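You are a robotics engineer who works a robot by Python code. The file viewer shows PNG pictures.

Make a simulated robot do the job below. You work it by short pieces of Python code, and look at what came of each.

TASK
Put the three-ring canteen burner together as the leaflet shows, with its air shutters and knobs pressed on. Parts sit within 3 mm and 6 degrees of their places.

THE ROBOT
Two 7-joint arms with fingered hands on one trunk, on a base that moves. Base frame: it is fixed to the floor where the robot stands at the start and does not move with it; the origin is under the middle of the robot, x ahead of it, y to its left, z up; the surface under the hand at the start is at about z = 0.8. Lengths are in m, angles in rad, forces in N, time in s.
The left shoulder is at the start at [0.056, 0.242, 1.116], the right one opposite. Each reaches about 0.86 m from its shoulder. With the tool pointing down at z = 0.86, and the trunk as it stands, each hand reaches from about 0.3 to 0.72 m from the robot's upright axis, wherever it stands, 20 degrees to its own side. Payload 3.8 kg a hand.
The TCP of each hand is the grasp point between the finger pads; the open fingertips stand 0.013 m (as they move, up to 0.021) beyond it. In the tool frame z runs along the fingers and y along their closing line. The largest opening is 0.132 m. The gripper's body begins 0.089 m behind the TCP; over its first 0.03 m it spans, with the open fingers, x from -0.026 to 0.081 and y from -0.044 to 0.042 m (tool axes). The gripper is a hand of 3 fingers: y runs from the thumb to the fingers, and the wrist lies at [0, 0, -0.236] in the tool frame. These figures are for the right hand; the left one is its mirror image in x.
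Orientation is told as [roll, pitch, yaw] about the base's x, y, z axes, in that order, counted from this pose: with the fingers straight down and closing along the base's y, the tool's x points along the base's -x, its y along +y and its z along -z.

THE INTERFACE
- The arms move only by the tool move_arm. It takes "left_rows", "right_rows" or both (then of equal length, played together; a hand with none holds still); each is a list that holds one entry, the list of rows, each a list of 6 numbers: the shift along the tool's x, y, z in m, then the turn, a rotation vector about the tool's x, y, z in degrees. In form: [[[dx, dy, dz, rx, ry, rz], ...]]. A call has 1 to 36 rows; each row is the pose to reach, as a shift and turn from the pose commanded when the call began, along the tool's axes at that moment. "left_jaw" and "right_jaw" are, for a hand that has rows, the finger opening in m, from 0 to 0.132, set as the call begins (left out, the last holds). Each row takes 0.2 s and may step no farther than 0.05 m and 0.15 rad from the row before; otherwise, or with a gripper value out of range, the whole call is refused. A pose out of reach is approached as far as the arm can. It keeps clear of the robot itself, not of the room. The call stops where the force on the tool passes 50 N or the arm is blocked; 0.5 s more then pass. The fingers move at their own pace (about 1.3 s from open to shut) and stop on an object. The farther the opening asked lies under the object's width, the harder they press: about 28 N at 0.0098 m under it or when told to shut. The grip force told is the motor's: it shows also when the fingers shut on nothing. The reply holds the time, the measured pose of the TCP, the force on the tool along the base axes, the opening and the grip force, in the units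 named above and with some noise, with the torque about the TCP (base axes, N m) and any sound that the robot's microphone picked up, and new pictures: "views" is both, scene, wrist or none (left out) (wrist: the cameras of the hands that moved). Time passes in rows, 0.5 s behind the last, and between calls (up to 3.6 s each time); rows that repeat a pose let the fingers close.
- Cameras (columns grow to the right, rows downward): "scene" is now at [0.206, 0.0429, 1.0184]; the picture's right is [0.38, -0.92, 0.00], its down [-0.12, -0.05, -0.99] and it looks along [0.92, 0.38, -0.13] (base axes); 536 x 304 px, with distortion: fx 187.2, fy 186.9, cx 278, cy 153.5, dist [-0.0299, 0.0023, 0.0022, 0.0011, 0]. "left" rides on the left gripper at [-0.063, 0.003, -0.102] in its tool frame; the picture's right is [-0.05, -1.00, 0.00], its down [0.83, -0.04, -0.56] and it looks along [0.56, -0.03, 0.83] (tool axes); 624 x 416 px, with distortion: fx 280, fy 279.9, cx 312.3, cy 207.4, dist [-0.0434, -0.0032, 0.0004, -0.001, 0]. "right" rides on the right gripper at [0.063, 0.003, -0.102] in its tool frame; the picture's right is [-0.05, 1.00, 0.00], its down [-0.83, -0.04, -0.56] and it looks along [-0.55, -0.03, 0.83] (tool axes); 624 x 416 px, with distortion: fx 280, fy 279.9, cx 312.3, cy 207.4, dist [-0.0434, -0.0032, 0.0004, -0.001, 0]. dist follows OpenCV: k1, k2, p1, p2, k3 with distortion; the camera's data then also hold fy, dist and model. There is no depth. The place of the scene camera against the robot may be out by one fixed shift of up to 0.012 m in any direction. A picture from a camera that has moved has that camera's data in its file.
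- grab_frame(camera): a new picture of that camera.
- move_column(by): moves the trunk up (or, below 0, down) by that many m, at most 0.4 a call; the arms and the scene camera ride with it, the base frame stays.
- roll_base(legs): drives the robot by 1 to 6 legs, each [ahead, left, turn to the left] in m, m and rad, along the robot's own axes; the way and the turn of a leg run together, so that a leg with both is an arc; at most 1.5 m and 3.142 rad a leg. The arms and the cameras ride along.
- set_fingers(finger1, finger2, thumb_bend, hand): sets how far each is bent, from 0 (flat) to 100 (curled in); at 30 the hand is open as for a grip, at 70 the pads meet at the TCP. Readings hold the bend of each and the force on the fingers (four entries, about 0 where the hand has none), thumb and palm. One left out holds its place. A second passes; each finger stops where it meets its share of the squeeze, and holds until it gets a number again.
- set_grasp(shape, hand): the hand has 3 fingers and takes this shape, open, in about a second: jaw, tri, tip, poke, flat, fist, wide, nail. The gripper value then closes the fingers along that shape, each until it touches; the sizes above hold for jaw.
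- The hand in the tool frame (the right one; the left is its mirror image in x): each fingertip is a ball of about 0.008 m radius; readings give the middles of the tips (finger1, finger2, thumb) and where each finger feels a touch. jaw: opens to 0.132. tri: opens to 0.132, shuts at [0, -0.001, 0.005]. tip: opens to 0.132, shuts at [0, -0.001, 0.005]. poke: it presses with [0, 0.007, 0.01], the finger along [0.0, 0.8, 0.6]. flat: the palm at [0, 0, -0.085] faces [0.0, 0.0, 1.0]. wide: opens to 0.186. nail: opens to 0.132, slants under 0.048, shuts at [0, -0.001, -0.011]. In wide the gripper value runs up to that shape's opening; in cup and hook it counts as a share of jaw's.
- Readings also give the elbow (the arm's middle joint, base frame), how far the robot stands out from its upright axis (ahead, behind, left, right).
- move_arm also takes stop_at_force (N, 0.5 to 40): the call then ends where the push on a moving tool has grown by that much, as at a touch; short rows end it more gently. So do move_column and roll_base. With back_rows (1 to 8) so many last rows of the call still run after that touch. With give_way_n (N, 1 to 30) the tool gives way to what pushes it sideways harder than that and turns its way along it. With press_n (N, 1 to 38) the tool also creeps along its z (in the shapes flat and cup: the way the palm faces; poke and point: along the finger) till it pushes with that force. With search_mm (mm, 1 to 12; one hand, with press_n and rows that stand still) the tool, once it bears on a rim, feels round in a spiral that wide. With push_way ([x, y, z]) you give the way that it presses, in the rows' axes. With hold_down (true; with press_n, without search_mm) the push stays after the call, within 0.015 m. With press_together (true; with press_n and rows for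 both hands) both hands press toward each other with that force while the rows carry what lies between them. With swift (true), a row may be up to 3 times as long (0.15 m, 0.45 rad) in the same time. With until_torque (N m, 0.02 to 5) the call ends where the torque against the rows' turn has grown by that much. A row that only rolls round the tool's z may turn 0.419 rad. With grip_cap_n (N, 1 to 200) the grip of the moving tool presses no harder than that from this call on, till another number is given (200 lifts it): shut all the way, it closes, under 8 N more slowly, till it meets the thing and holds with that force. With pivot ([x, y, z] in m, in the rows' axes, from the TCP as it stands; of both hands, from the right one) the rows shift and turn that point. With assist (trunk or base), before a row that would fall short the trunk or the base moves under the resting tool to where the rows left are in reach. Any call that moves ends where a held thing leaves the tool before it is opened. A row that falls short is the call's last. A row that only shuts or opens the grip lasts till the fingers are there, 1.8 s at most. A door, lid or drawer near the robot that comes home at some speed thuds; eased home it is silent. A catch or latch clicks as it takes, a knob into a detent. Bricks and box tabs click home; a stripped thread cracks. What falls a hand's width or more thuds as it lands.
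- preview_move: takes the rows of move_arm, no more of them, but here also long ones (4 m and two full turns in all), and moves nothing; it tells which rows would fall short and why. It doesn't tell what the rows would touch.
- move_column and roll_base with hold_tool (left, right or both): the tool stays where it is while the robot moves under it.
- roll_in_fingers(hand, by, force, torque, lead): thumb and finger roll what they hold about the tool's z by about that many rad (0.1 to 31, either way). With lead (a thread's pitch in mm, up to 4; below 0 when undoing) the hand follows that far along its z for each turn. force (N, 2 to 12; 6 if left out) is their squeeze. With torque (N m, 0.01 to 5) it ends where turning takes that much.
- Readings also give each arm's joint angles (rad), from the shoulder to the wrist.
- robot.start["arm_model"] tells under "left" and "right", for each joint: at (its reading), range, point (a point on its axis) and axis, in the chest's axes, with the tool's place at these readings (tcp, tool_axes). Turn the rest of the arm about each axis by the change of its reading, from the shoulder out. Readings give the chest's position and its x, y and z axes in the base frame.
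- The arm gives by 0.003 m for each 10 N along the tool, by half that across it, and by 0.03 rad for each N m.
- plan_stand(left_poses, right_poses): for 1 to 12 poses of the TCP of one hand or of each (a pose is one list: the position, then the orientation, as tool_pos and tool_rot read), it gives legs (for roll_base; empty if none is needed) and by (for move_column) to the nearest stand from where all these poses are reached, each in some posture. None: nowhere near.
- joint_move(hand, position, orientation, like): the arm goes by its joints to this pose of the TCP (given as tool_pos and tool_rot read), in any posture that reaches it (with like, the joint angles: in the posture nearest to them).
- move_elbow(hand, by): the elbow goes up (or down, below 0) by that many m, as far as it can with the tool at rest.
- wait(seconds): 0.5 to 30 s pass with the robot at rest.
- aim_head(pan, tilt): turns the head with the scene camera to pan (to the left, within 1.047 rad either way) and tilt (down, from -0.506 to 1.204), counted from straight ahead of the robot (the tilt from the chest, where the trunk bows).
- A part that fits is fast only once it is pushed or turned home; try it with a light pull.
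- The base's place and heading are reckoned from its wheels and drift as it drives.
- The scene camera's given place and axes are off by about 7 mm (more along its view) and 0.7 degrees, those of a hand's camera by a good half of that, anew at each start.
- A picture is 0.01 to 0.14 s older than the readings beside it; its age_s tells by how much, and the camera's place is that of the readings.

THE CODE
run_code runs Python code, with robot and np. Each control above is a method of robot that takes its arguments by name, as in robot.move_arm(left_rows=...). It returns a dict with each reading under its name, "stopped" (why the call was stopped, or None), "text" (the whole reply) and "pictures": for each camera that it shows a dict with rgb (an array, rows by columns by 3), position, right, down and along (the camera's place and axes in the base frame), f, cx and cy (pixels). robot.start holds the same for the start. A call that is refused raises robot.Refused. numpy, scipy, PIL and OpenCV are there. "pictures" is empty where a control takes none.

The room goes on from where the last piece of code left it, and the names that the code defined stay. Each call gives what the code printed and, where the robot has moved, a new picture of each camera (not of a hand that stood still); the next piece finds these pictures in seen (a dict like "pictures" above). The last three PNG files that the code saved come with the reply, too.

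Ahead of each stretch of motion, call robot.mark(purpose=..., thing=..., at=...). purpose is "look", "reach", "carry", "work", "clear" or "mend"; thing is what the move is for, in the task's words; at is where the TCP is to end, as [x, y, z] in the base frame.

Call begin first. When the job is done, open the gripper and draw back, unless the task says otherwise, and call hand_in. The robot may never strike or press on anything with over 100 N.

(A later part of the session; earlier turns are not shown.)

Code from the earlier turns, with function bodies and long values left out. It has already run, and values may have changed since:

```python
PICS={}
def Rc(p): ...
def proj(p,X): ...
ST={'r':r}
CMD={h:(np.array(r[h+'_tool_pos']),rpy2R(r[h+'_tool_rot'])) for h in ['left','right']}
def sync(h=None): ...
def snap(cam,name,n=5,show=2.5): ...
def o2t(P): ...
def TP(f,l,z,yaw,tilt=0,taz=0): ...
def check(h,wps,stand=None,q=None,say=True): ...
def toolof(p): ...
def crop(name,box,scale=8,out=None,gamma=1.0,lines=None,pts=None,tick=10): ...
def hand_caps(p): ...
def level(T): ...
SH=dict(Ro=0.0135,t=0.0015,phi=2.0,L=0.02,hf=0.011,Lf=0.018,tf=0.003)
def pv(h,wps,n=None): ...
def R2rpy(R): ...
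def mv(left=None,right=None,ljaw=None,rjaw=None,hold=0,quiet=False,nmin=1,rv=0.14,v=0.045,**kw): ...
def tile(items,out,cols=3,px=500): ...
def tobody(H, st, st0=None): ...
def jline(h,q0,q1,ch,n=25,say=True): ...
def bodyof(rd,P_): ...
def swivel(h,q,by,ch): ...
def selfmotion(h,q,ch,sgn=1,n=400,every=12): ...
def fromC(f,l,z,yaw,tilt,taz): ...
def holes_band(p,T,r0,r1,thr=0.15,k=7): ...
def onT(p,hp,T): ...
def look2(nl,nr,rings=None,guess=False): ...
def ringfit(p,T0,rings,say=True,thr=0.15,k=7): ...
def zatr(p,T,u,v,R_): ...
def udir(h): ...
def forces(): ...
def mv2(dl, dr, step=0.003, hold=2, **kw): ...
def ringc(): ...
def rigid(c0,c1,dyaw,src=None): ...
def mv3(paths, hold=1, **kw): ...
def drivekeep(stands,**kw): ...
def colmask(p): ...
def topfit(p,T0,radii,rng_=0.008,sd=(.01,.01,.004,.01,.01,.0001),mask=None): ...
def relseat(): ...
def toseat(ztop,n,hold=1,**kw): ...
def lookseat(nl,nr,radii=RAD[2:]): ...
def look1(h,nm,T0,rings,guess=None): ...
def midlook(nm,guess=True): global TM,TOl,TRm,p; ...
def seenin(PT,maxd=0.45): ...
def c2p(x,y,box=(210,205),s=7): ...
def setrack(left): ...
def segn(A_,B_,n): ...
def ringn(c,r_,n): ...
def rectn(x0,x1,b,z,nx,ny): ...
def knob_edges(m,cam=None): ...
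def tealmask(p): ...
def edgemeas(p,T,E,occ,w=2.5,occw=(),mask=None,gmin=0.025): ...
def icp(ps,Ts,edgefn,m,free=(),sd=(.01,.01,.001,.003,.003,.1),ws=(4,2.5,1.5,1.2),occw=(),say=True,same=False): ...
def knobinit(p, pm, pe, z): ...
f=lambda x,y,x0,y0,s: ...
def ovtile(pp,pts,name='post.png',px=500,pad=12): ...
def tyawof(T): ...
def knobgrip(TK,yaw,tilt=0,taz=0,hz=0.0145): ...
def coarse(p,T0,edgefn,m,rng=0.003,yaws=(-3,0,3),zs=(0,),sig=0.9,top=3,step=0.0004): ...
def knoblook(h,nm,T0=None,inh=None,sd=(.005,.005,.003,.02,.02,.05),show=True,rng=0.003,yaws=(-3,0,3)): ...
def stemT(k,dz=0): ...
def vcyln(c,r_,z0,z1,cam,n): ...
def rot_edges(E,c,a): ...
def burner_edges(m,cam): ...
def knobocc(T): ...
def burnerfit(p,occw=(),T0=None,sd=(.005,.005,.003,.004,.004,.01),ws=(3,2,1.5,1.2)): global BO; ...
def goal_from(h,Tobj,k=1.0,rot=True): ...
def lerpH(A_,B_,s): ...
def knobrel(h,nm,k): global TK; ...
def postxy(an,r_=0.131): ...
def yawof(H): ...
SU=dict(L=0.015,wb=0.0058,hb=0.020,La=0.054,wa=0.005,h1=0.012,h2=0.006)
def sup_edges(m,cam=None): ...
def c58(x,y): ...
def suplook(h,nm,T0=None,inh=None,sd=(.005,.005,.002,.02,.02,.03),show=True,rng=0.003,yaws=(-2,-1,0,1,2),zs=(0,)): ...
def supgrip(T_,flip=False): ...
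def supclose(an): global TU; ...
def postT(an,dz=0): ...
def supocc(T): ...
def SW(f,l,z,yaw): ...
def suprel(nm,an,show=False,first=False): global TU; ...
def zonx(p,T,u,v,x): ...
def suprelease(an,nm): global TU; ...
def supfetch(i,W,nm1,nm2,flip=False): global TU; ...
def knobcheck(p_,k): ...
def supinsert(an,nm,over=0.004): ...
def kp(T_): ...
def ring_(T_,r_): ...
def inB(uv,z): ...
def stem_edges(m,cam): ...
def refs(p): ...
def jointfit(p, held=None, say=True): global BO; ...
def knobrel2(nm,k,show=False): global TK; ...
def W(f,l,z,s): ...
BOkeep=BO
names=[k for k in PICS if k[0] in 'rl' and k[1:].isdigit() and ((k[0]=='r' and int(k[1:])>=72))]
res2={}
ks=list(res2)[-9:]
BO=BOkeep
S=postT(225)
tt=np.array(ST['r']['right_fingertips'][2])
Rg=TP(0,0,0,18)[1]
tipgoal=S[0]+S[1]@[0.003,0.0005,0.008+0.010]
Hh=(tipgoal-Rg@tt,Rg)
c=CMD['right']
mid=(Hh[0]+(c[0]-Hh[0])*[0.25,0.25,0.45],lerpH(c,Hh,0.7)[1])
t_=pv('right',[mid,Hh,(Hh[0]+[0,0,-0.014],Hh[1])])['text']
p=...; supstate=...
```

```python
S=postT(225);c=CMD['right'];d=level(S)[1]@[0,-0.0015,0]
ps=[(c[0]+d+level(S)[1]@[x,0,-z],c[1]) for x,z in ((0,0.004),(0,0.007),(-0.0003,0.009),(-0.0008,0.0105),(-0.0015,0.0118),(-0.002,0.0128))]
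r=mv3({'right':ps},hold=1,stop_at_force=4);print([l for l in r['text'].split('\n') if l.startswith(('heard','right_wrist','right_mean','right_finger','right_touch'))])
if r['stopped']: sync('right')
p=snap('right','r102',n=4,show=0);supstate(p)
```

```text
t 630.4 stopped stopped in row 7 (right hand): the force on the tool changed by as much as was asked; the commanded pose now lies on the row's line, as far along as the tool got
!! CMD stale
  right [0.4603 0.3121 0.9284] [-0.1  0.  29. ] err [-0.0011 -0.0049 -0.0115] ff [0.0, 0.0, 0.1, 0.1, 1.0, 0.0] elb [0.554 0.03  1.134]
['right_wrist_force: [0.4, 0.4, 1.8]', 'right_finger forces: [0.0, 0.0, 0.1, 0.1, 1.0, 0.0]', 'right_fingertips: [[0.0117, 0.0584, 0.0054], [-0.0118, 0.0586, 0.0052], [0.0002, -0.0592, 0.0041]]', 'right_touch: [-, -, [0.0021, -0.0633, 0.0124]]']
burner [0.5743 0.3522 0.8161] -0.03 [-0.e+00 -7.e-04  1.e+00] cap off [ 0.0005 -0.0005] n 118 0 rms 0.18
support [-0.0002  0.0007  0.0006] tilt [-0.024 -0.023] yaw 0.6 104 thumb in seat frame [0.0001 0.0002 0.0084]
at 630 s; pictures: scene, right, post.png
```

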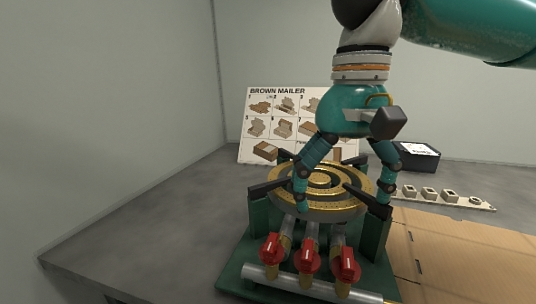

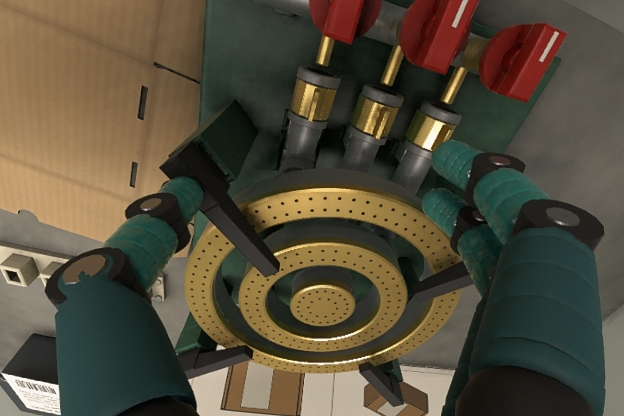

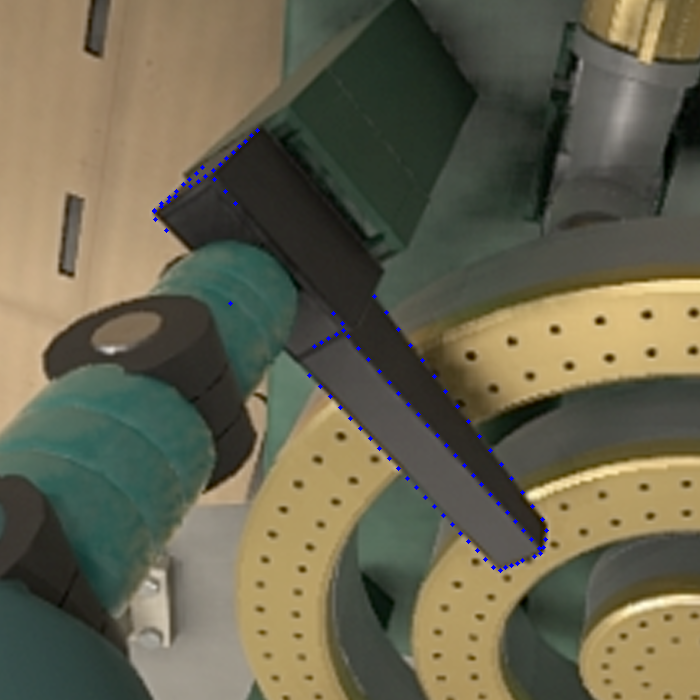

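```python
c=CMD['right'];L_=level(S)[1]
ps=[(c[0]+L_@[x,0,z],c[1]) for x,z in ((-0.001,-0.0002),(-0.0018,-0.0002),(-0.002,0.001),(-0.002,0.004),(-0.002,0.016))]
r=mv3({'right':ps},hold=0);print([l for l in r['text'].split('\n') if l.startswith(('heard','right_wrist','right_mean','right_finger f','right_touch'))])
p=snap('right','r103',n=5,show=0);T_=supstate(p)
```

```text
t 631.8 stopped None
  right [0.4603 0.3117 0.9496] [-0.2 -0.5 28.9] err [0.0011 0.0013 0.0052] ff [0.1, 0.1, 0.1, 0.0, 0.1, 0.0] elb [0.557 0.031 1.142]
['right_wrist_force: [-0.4, -0.3, 0.5]', 'right_finger forces: [0.1, 0.1, 0.1, 0.0, 0.1, 0.0]']
burner [0.5741 0.3523 0.8157] -0.08 [-5.e-04 -8.e-04  1.e+00] cap off [ 0.0004 -0.0004] n 130 0 rms 0.19
support [0.0013 0.0003 0.0006] tilt [ 0.034 -0.019] yaw 0.8 122 thumb in seat frame [-0.0008  0.0009  0.0271]
at 632 s; pictures: scene, right, post.png
```

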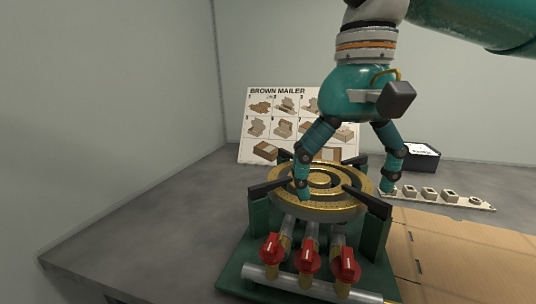

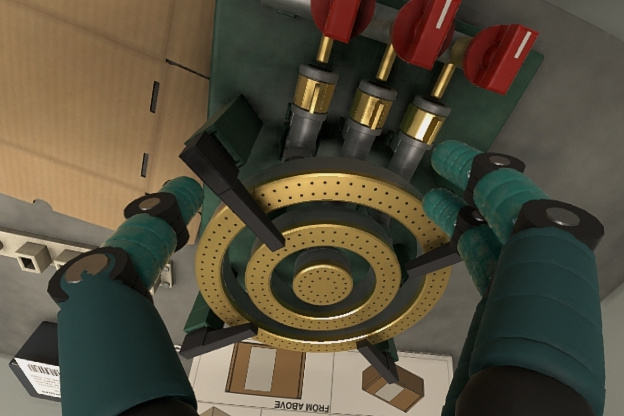

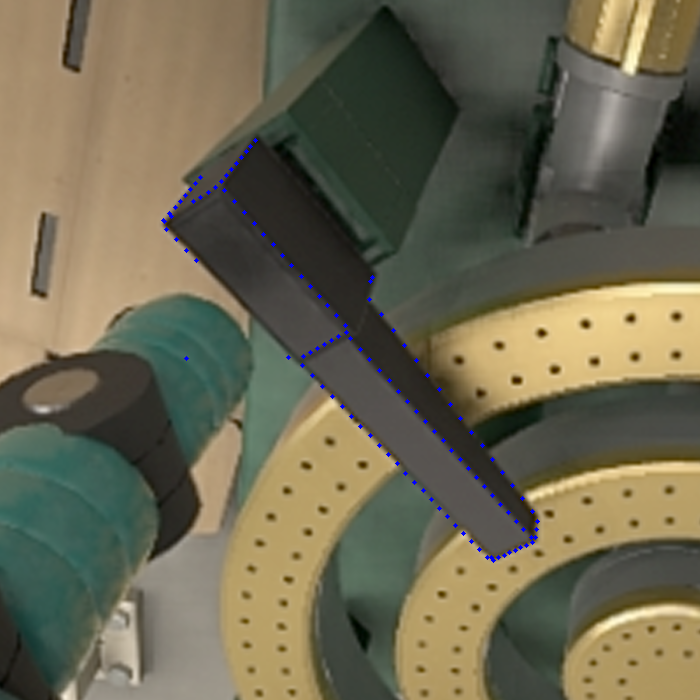

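```python
sync('right');c=CMD['right'];L_=level(postT(225))[1]
ps=[(c[0]+L_@[x,y,z],c[1]) for x,y,z in ((0.004,-0.0005,-0.008),(0.0062,-0.0008,-0.014),(0.0062,-0.0008,-0.0175))]
r=mv3({'right':ps},hold=0)
c=CMD['right']
ps=[(c[0]+L_@[x,0,0],c[1]) for x in (0,0,0,0,-0.001,-0.002,-0.003,-0.004,-0.004)]
r=mv3({'right':ps},hold=0,press_n=3);sync('right');print([l for l in r['text'].split('\n') if l.startswith(('heard','right_wrist','right_mean','right_finger f','right_touch'))])
p=snap('right','r104',n=5,show=0);T_=supstate(p)
```

```text
t 632.6 stopped None
  right [0.4651 0.3145 0.9327] [-0.2 -0.5 28.9] err [ 0.0001 -0.001   0.0006] ff [0.0, 0.0, 0.1, 0.0, 0.0, 0.0] elb [0.552 0.033 1.135]
t 634.7 stopped None
  right [0.462  0.3119 0.9291] [-0.2 -0.6 29. ] err [-0.0002 -0.0009 -0.003 ] ff [0.1, 0.0, 0.1, 0.1, 3.1, 0.1] elb [0.555 0.028 1.136]
['right_wrist_force: [0.9, 0.4, 3.6]', 'right_finger forces: [0.1, 0.0, 0.1, 0.1, 3.1, 0.1]', 'right_touch: [-, -, [0.0036, -0.0653, 0.0132]]']
burner [0.5746 0.3527 0.8154] -0.18 [-0.e+00 -9.e-04  1.e+00] cap off [ 0.0005 -0.0005] n 116 0 rms 0.18
support [-0.0004  0.0005  0.0005] tilt [-0.023 -0.028] yaw 0.7 99 thumb in seat frame [0.002  0.0003 0.0086]
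at 635 s; pictures: scene, right, post.png
```

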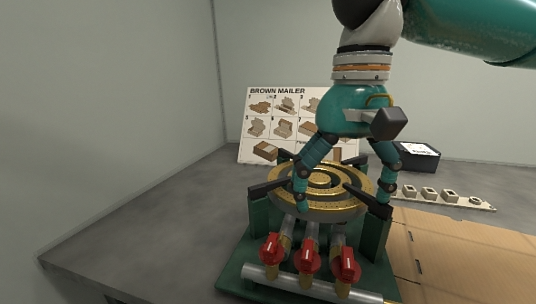

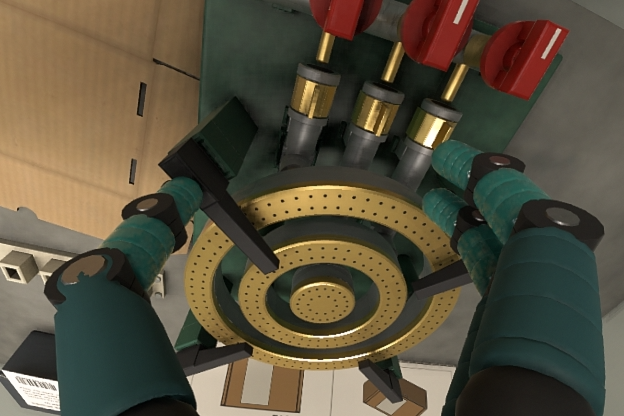

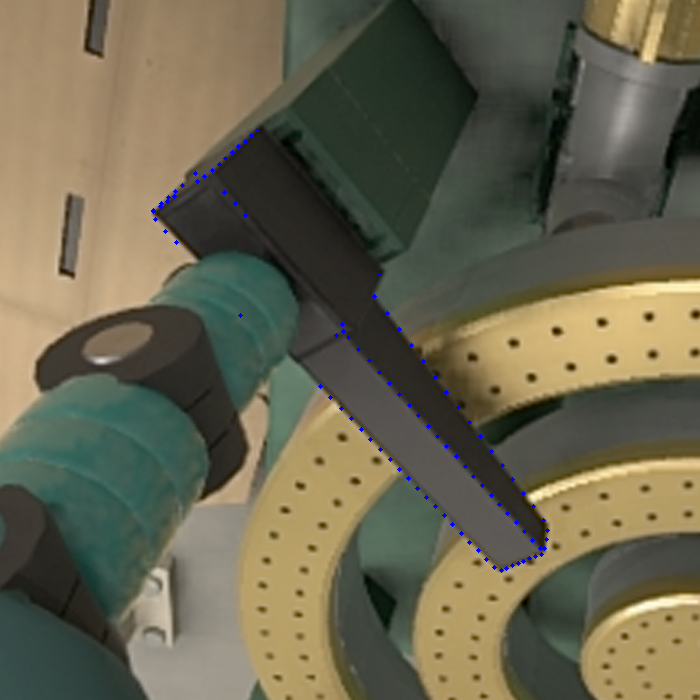

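```python
c=CMD['right']
ps=[(c[0]+L_@[x,0,0],c[1]) for x in (-0.0013,-0.0027,-0.004,-0.004)]
r=mv3({'right':ps},hold=0,press_n=3);sync('right');print([l for l in r['text'].split('\n') if l.startswith(('heard','right_wrist','right_mean','right_finger','right_touch'))])
p=snap('right','r105',n=5,show=0);T_=supstate(p)
```

```text
t 635.8 stopped None
  right [0.4601 0.3102 0.9308] [-0.2 -0.6 29. ] err [0.0006 0.0013 0.0017] ff [0.0, 0.1, 0.0, 0.1, 3.5, 0.0] elb [0.558 0.027 1.133]
['right_wrist_force: [0.6, 0.7, 3.2]', 'right_finger forces: [0.0, 0.1, 0.0, 0.1, 3.5, 0.0]', 'right_fingertips: [[0.0117, 0.0584, 0.0054], [-0.0118, 0.0586, 0.0052], [-0.0002, -0.0587, 0.0053]]', 'right_touch: [-, -, [0.0038, -0.0642, 0.013]]']
burner [0.5736 0.353  0.8164] -0.13 [-2.e-04 -8.e-04  1.e+00] cap off [ 0.0004 -0.0004] n 121 0 rms 0.19
support [-0.0007  0.0002  0.0001] tilt [-0.029 -0.027] yaw 0.8 103 thumb in seat frame [-0.0021 -0.0002  0.0078]
at 636 s; pictures: scene, right, post.png
```

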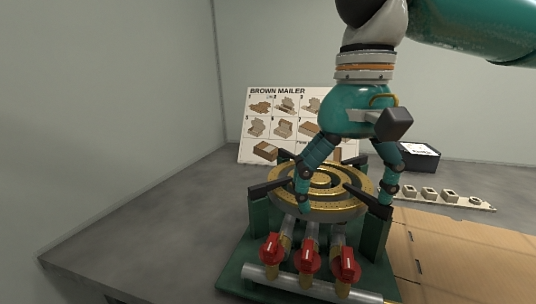

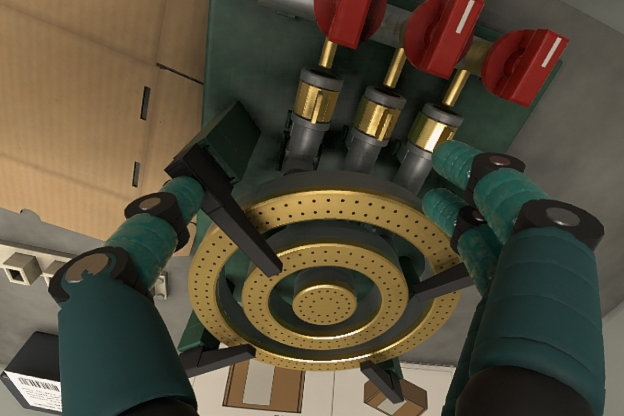

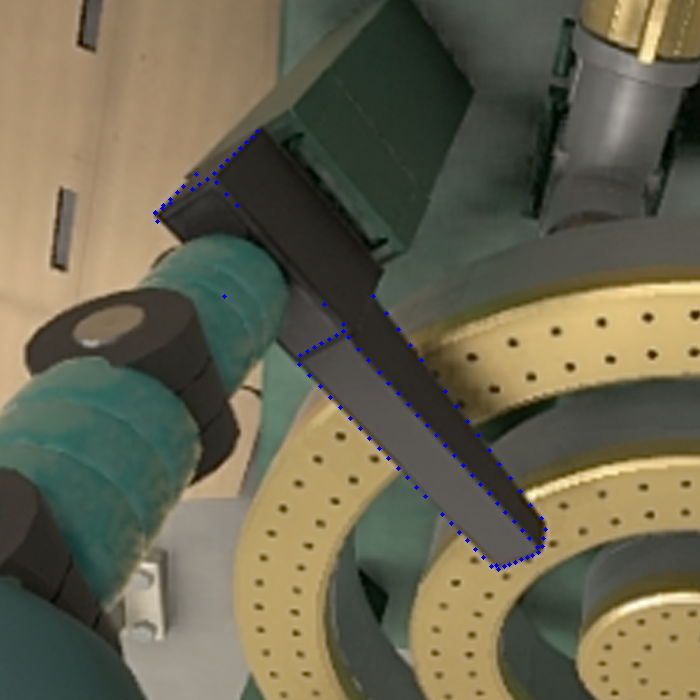

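```python
c=CMD['right']
ps=[(c[0]+L_@[x,0,z],c[1]) for x,z in ((-0.0005,0.0008),(-0.001,0.0018),(-0.001,0.004),(-0.001,0.014))]
r=mv3({'right':ps},hold=0)
p=snap('right','r106',n=5,show=0);T_=supstate(p)
for nm in ('r101','r103','r105','r106'):
    p=PICS[nm];jointfit(p,say=False);S=postT(225);T_=icp([p],[S],sup_edges,SU,sd=(.002,.002,.002,.04,.04,.03),ws=(3,2,1.5,1.2,1.2),occw=hand_caps(p),say=False)[1][0]
    print(nm,[(S[1].T@(T_[0]+T_[1]@x-S[0])-x).round(4).tolist() for x in np.array([[0,0,-0.0208],[0.0134,0,-0.012],[0.0674,0,0]])])
```

```text
t 637.0 stopped None
  right [0.4583 0.3076 0.9427] [ 0.3 -0.6 28.9] err [-0.0006 -0.0021 -0.0021] ff [0.0, 0.0, 0.0, 0.0, 0.0, 0.0] elb [0.551 0.026 1.141]
burner [0.5741 0.354  0.8152] -0.09 [-2.e-04 -1.e-03  1.e+00] cap off [ 0.0004 -0.0005] n 134 0 rms 0.18
support [-0.0007  0.0003 -0.0002] tilt [-0.032 -0.024] yaw 0.7 119 thumb in seat frame [-0.0048 -0.0006  0.0224]
r101 [[0.0005, 0.0006, 0.0008], [0.0009, 0.0007, 0.0002], [0.0013, 0.0013, -0.002]]
r103 [[0.0006, 0.0007, 0.0006], [0.0008, 0.0007, 0.0002], [0.0012, 0.0012, -0.0017]]
r105 [[-0.0001, 0.0007, 0.0001], [-0.0004, 0.0007, 0.0005], [-0.0008, 0.0012, 0.0021]]
r106 [[-0.0, 0.0007, -0.0002], [-0.0003, 0.0007, 0.0003], [-0.0008, 0.001, 0.002]]
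at 637 s; pictures: scene, right, post.png
```

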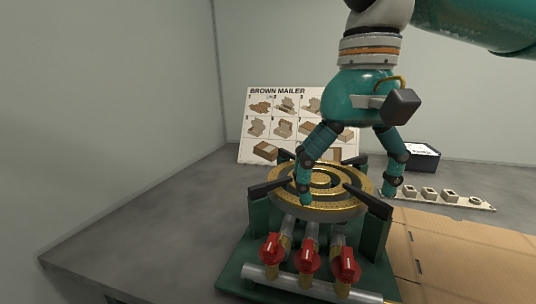

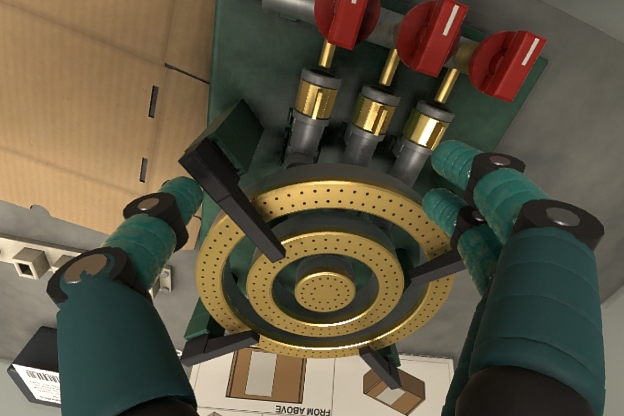

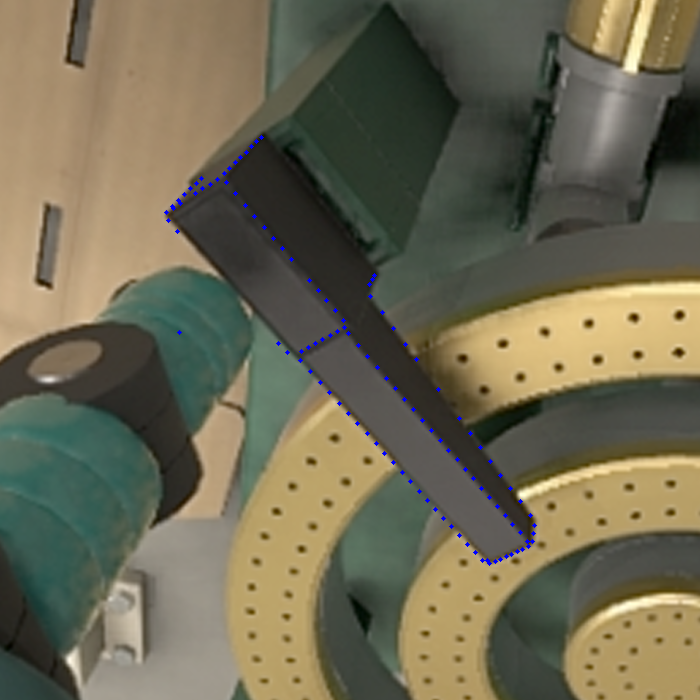

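```python
c=CMD['right'];P1=(c[0]+[0,0,0.045],c[1]);P2=TP(0.49,0.13,1.03,30)
check('right',[P1,P2]);t_=pv('right',[P1,P2])['text'];print(t_[:200])
if t_.startswith('every row'):
    robot.mark(purpose='clear',thing='canteen burner',at=list(map(float,P2[0])))
    sync('left')
    r=mv(right=[P1,P2],left=[CMD['left']],ljaw=0.10,hold=2)
    p=snap('right','r107',n=6,show=2);ps_=snap('scene','s20',n=6,show=0)
    crop('s20',(215,135,425,304),scale=6,out='c1',gamma=0.8)
    jointfit(p)
    for k in (1,0,-1):
        try: knobcheck(p,k)
        except Exception as e: print('knob',k,'not in view')
    for an in (45,135,225,315):
        S=postT(an)
        try: T_=icp([p],[S],sup_edges,SU,sd=(.002,.002,.002,.03,.03,.03),ws=(2.5,1.5,1.2,1.2),occw=hand_caps(p),say=False)[1][0]
        except Exception as e: continue
        print(an,(S[1].T@(T_[0]-S[0])).round(4),(S[1].T@T_[1][:,2]).round(3)[:2],'yaw %.1f'%((tyawof(T_)-tyawof(S)+180)%360-180),len(icp.pts[0]))
```

```text
right err max 0.0000/0.000 end 0.0000 q [ 0.7   2.47 -0.8   2.45  2.13 -1.02 -0.89] elbowT [ 0.373 -0.106  1.409] {}
every row is in reach
right fingertips at the last pose, as now bent (base frame): [[0.401, 0.264, 1.023], [0.419, 0.279, 1.023], [0.486, 0.183, 1.023]]
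t 640.0 stopped: None | base [-0.0081, 0.2375, 1.087] chest [-0.019, 0.2208, 1.1844]
left pos [0.0116, 0.6165, 1.0376] rot [  -1.1    4.9 -132.8] F [0.7, 0.4, 0.2] M [0.03, 0.0, -0.01] w 0.1003 g 0.0 q [2.471, 1.103, -2.204, 2.253, -1.141, 0.941, 2.562] elb [-0.2538, 0.6003, 1.4274]
right pos [0.4493, 0.227, 1.0265] rot [ 0.5  0.  40.9] F [0.4, -0.2, 0.9] M [-0.01, 0.0, 0.0] w 0.0999 g 0.1 q [0.777, 2.447, -0.862, 2.452, 2.101, -1.045, -0.878] elb [0.383, -0.0315, 1.3989]
  >> left_mean force: [0.1, -0.31, -0.24]
  >> right_mean force: [0.04, -0.2, 0.28]
  >> left joints allow a turn about the tool's z of: [5.585, -0.698]
  >> right joints allow a turn about the tool's z of: [4.014, -2.269]
  T [0.1354 0.5944 1.0376] err [ 0.0001 -0.0013  0.0059] elbowT [-0.128  0.629  1.427] ff [0.0, 0.1, 0.0, 0.0, 0.0, 0.0]
  T [0.4904 0.1282 1.0265] err [ 0.0007 -0.0017 -0.0035] elbowT [ 0.376 -0.113  1.399] ff [0.0, 0.0, 0.1, 0.0, 0.0, 0.0]
burner [0.5744 0.352  0.8156] 0.16 [ 0.0015 -0.0012  1.    ] cap off [0.0002 0.0002] n 183 0 rms 0.16
knob 1 in stem frame [-0.0002 -0.0021 -0.0124] tilt [-0.01   0.006] yaw 1.7
knob 0 in stem frame [-0.0004 -0.0021 -0.0122] tilt [-0.001  0.008] yaw 0.4
knob -1 in stem frame [-0.0003 -0.002  -0.0121] tilt [-0.001  0.003] yaw 0.5
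45 [0. 0. 0.] [0. 0.] yaw 0.0 0
135 [0. 0. 0.] [ 0. -0.] yaw 0.0 0
225 [0. 0. 0.] [-0. -0.] yaw 0.0 0
315 [0.     0.0024 0.0017] [-0.005  0.018] yaw 0.1 133
at 640 s; pictures: scene, right, left, r107.png, c1.png
```

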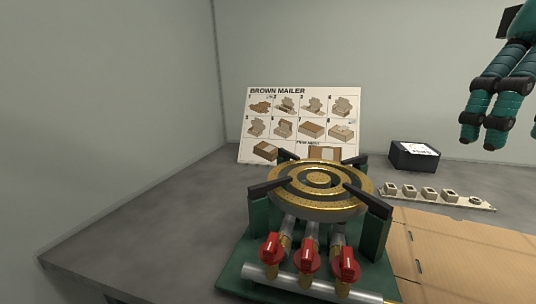

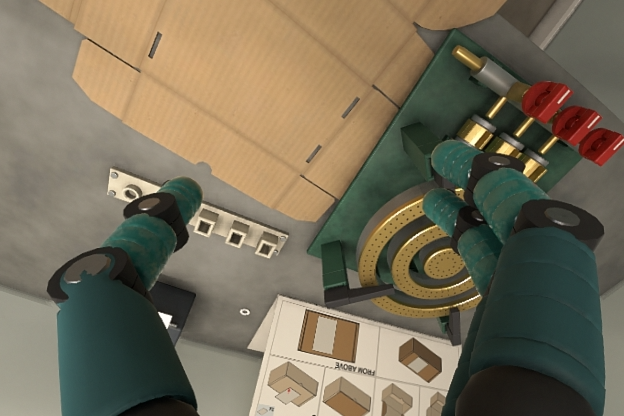

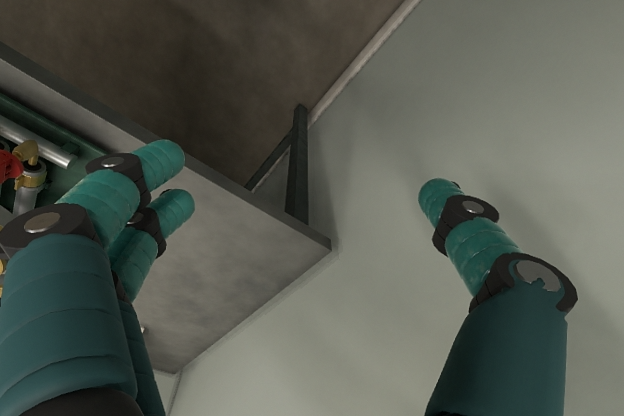

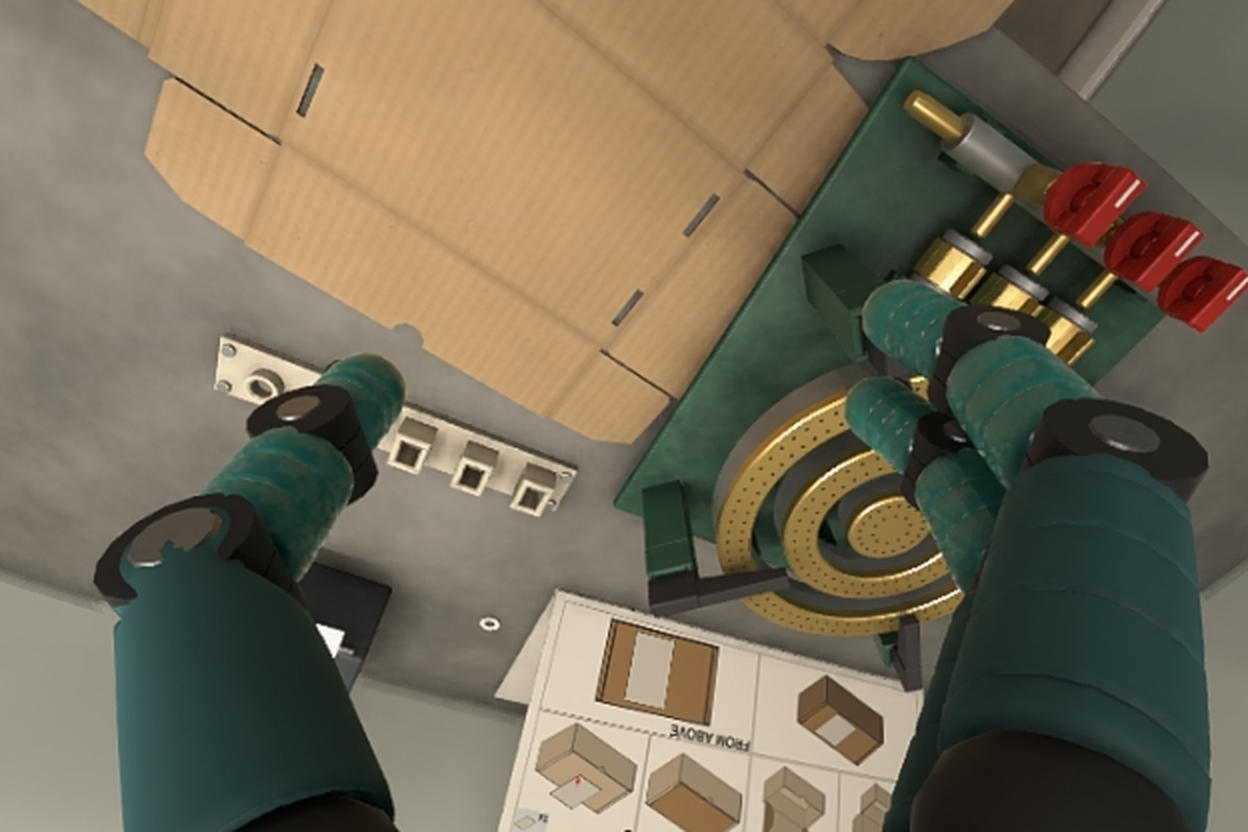

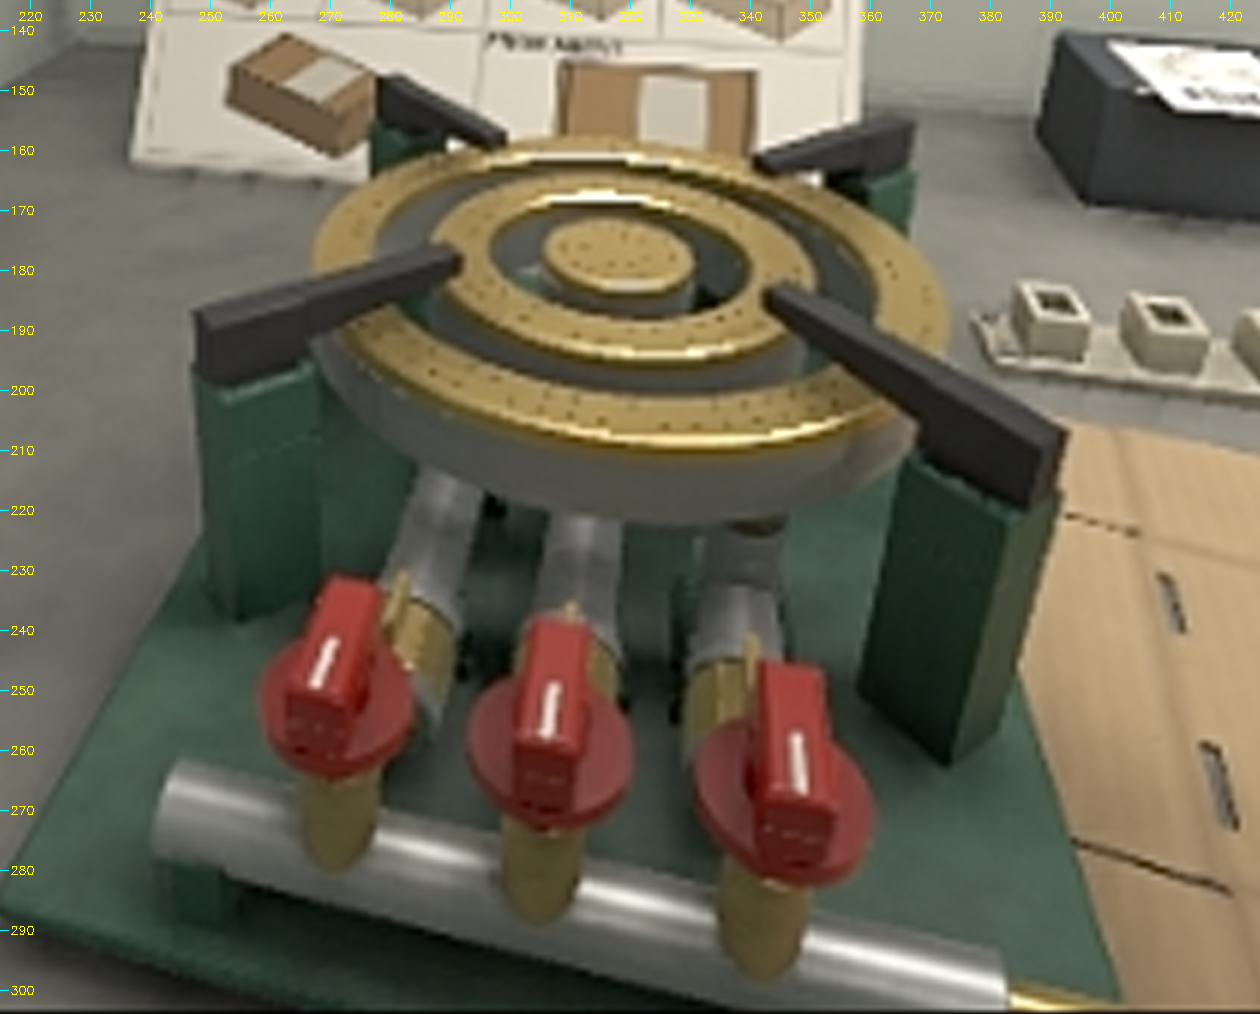

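```python
tile([('s19',(330,170,400,230)),('s20',(330,170,400,230))],'cmp',cols=2,px=700)
print(ST['r']['left_width'],ST['r']['right_width'],ST['r']['left_finger forces'],ST['r']['right_finger forces'])
```

```text
0.1003 0.0999 [0.0, 0.1, 0.0, 0.0, 0.0, 0.0] [0.0, 0.0, 0.1, 0.0, 0.0, 0.0]
at 640 s; pictures: cmp.png
```

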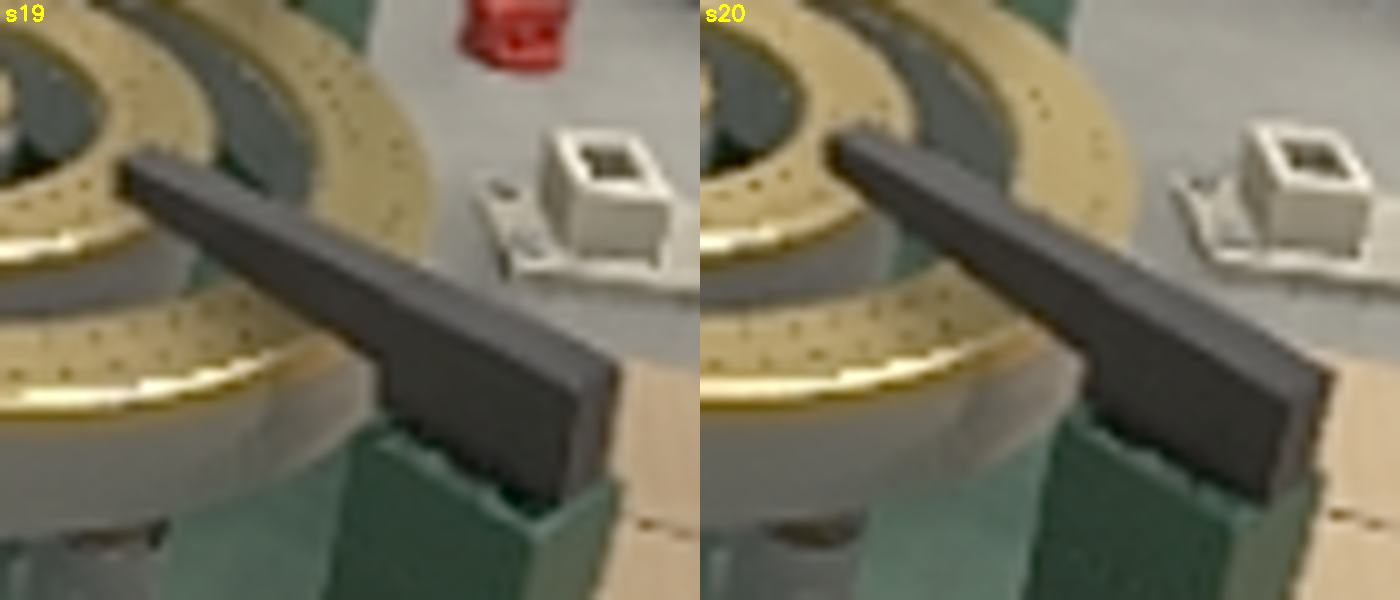

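Request:
hand_in()

```text
Handed in.
```

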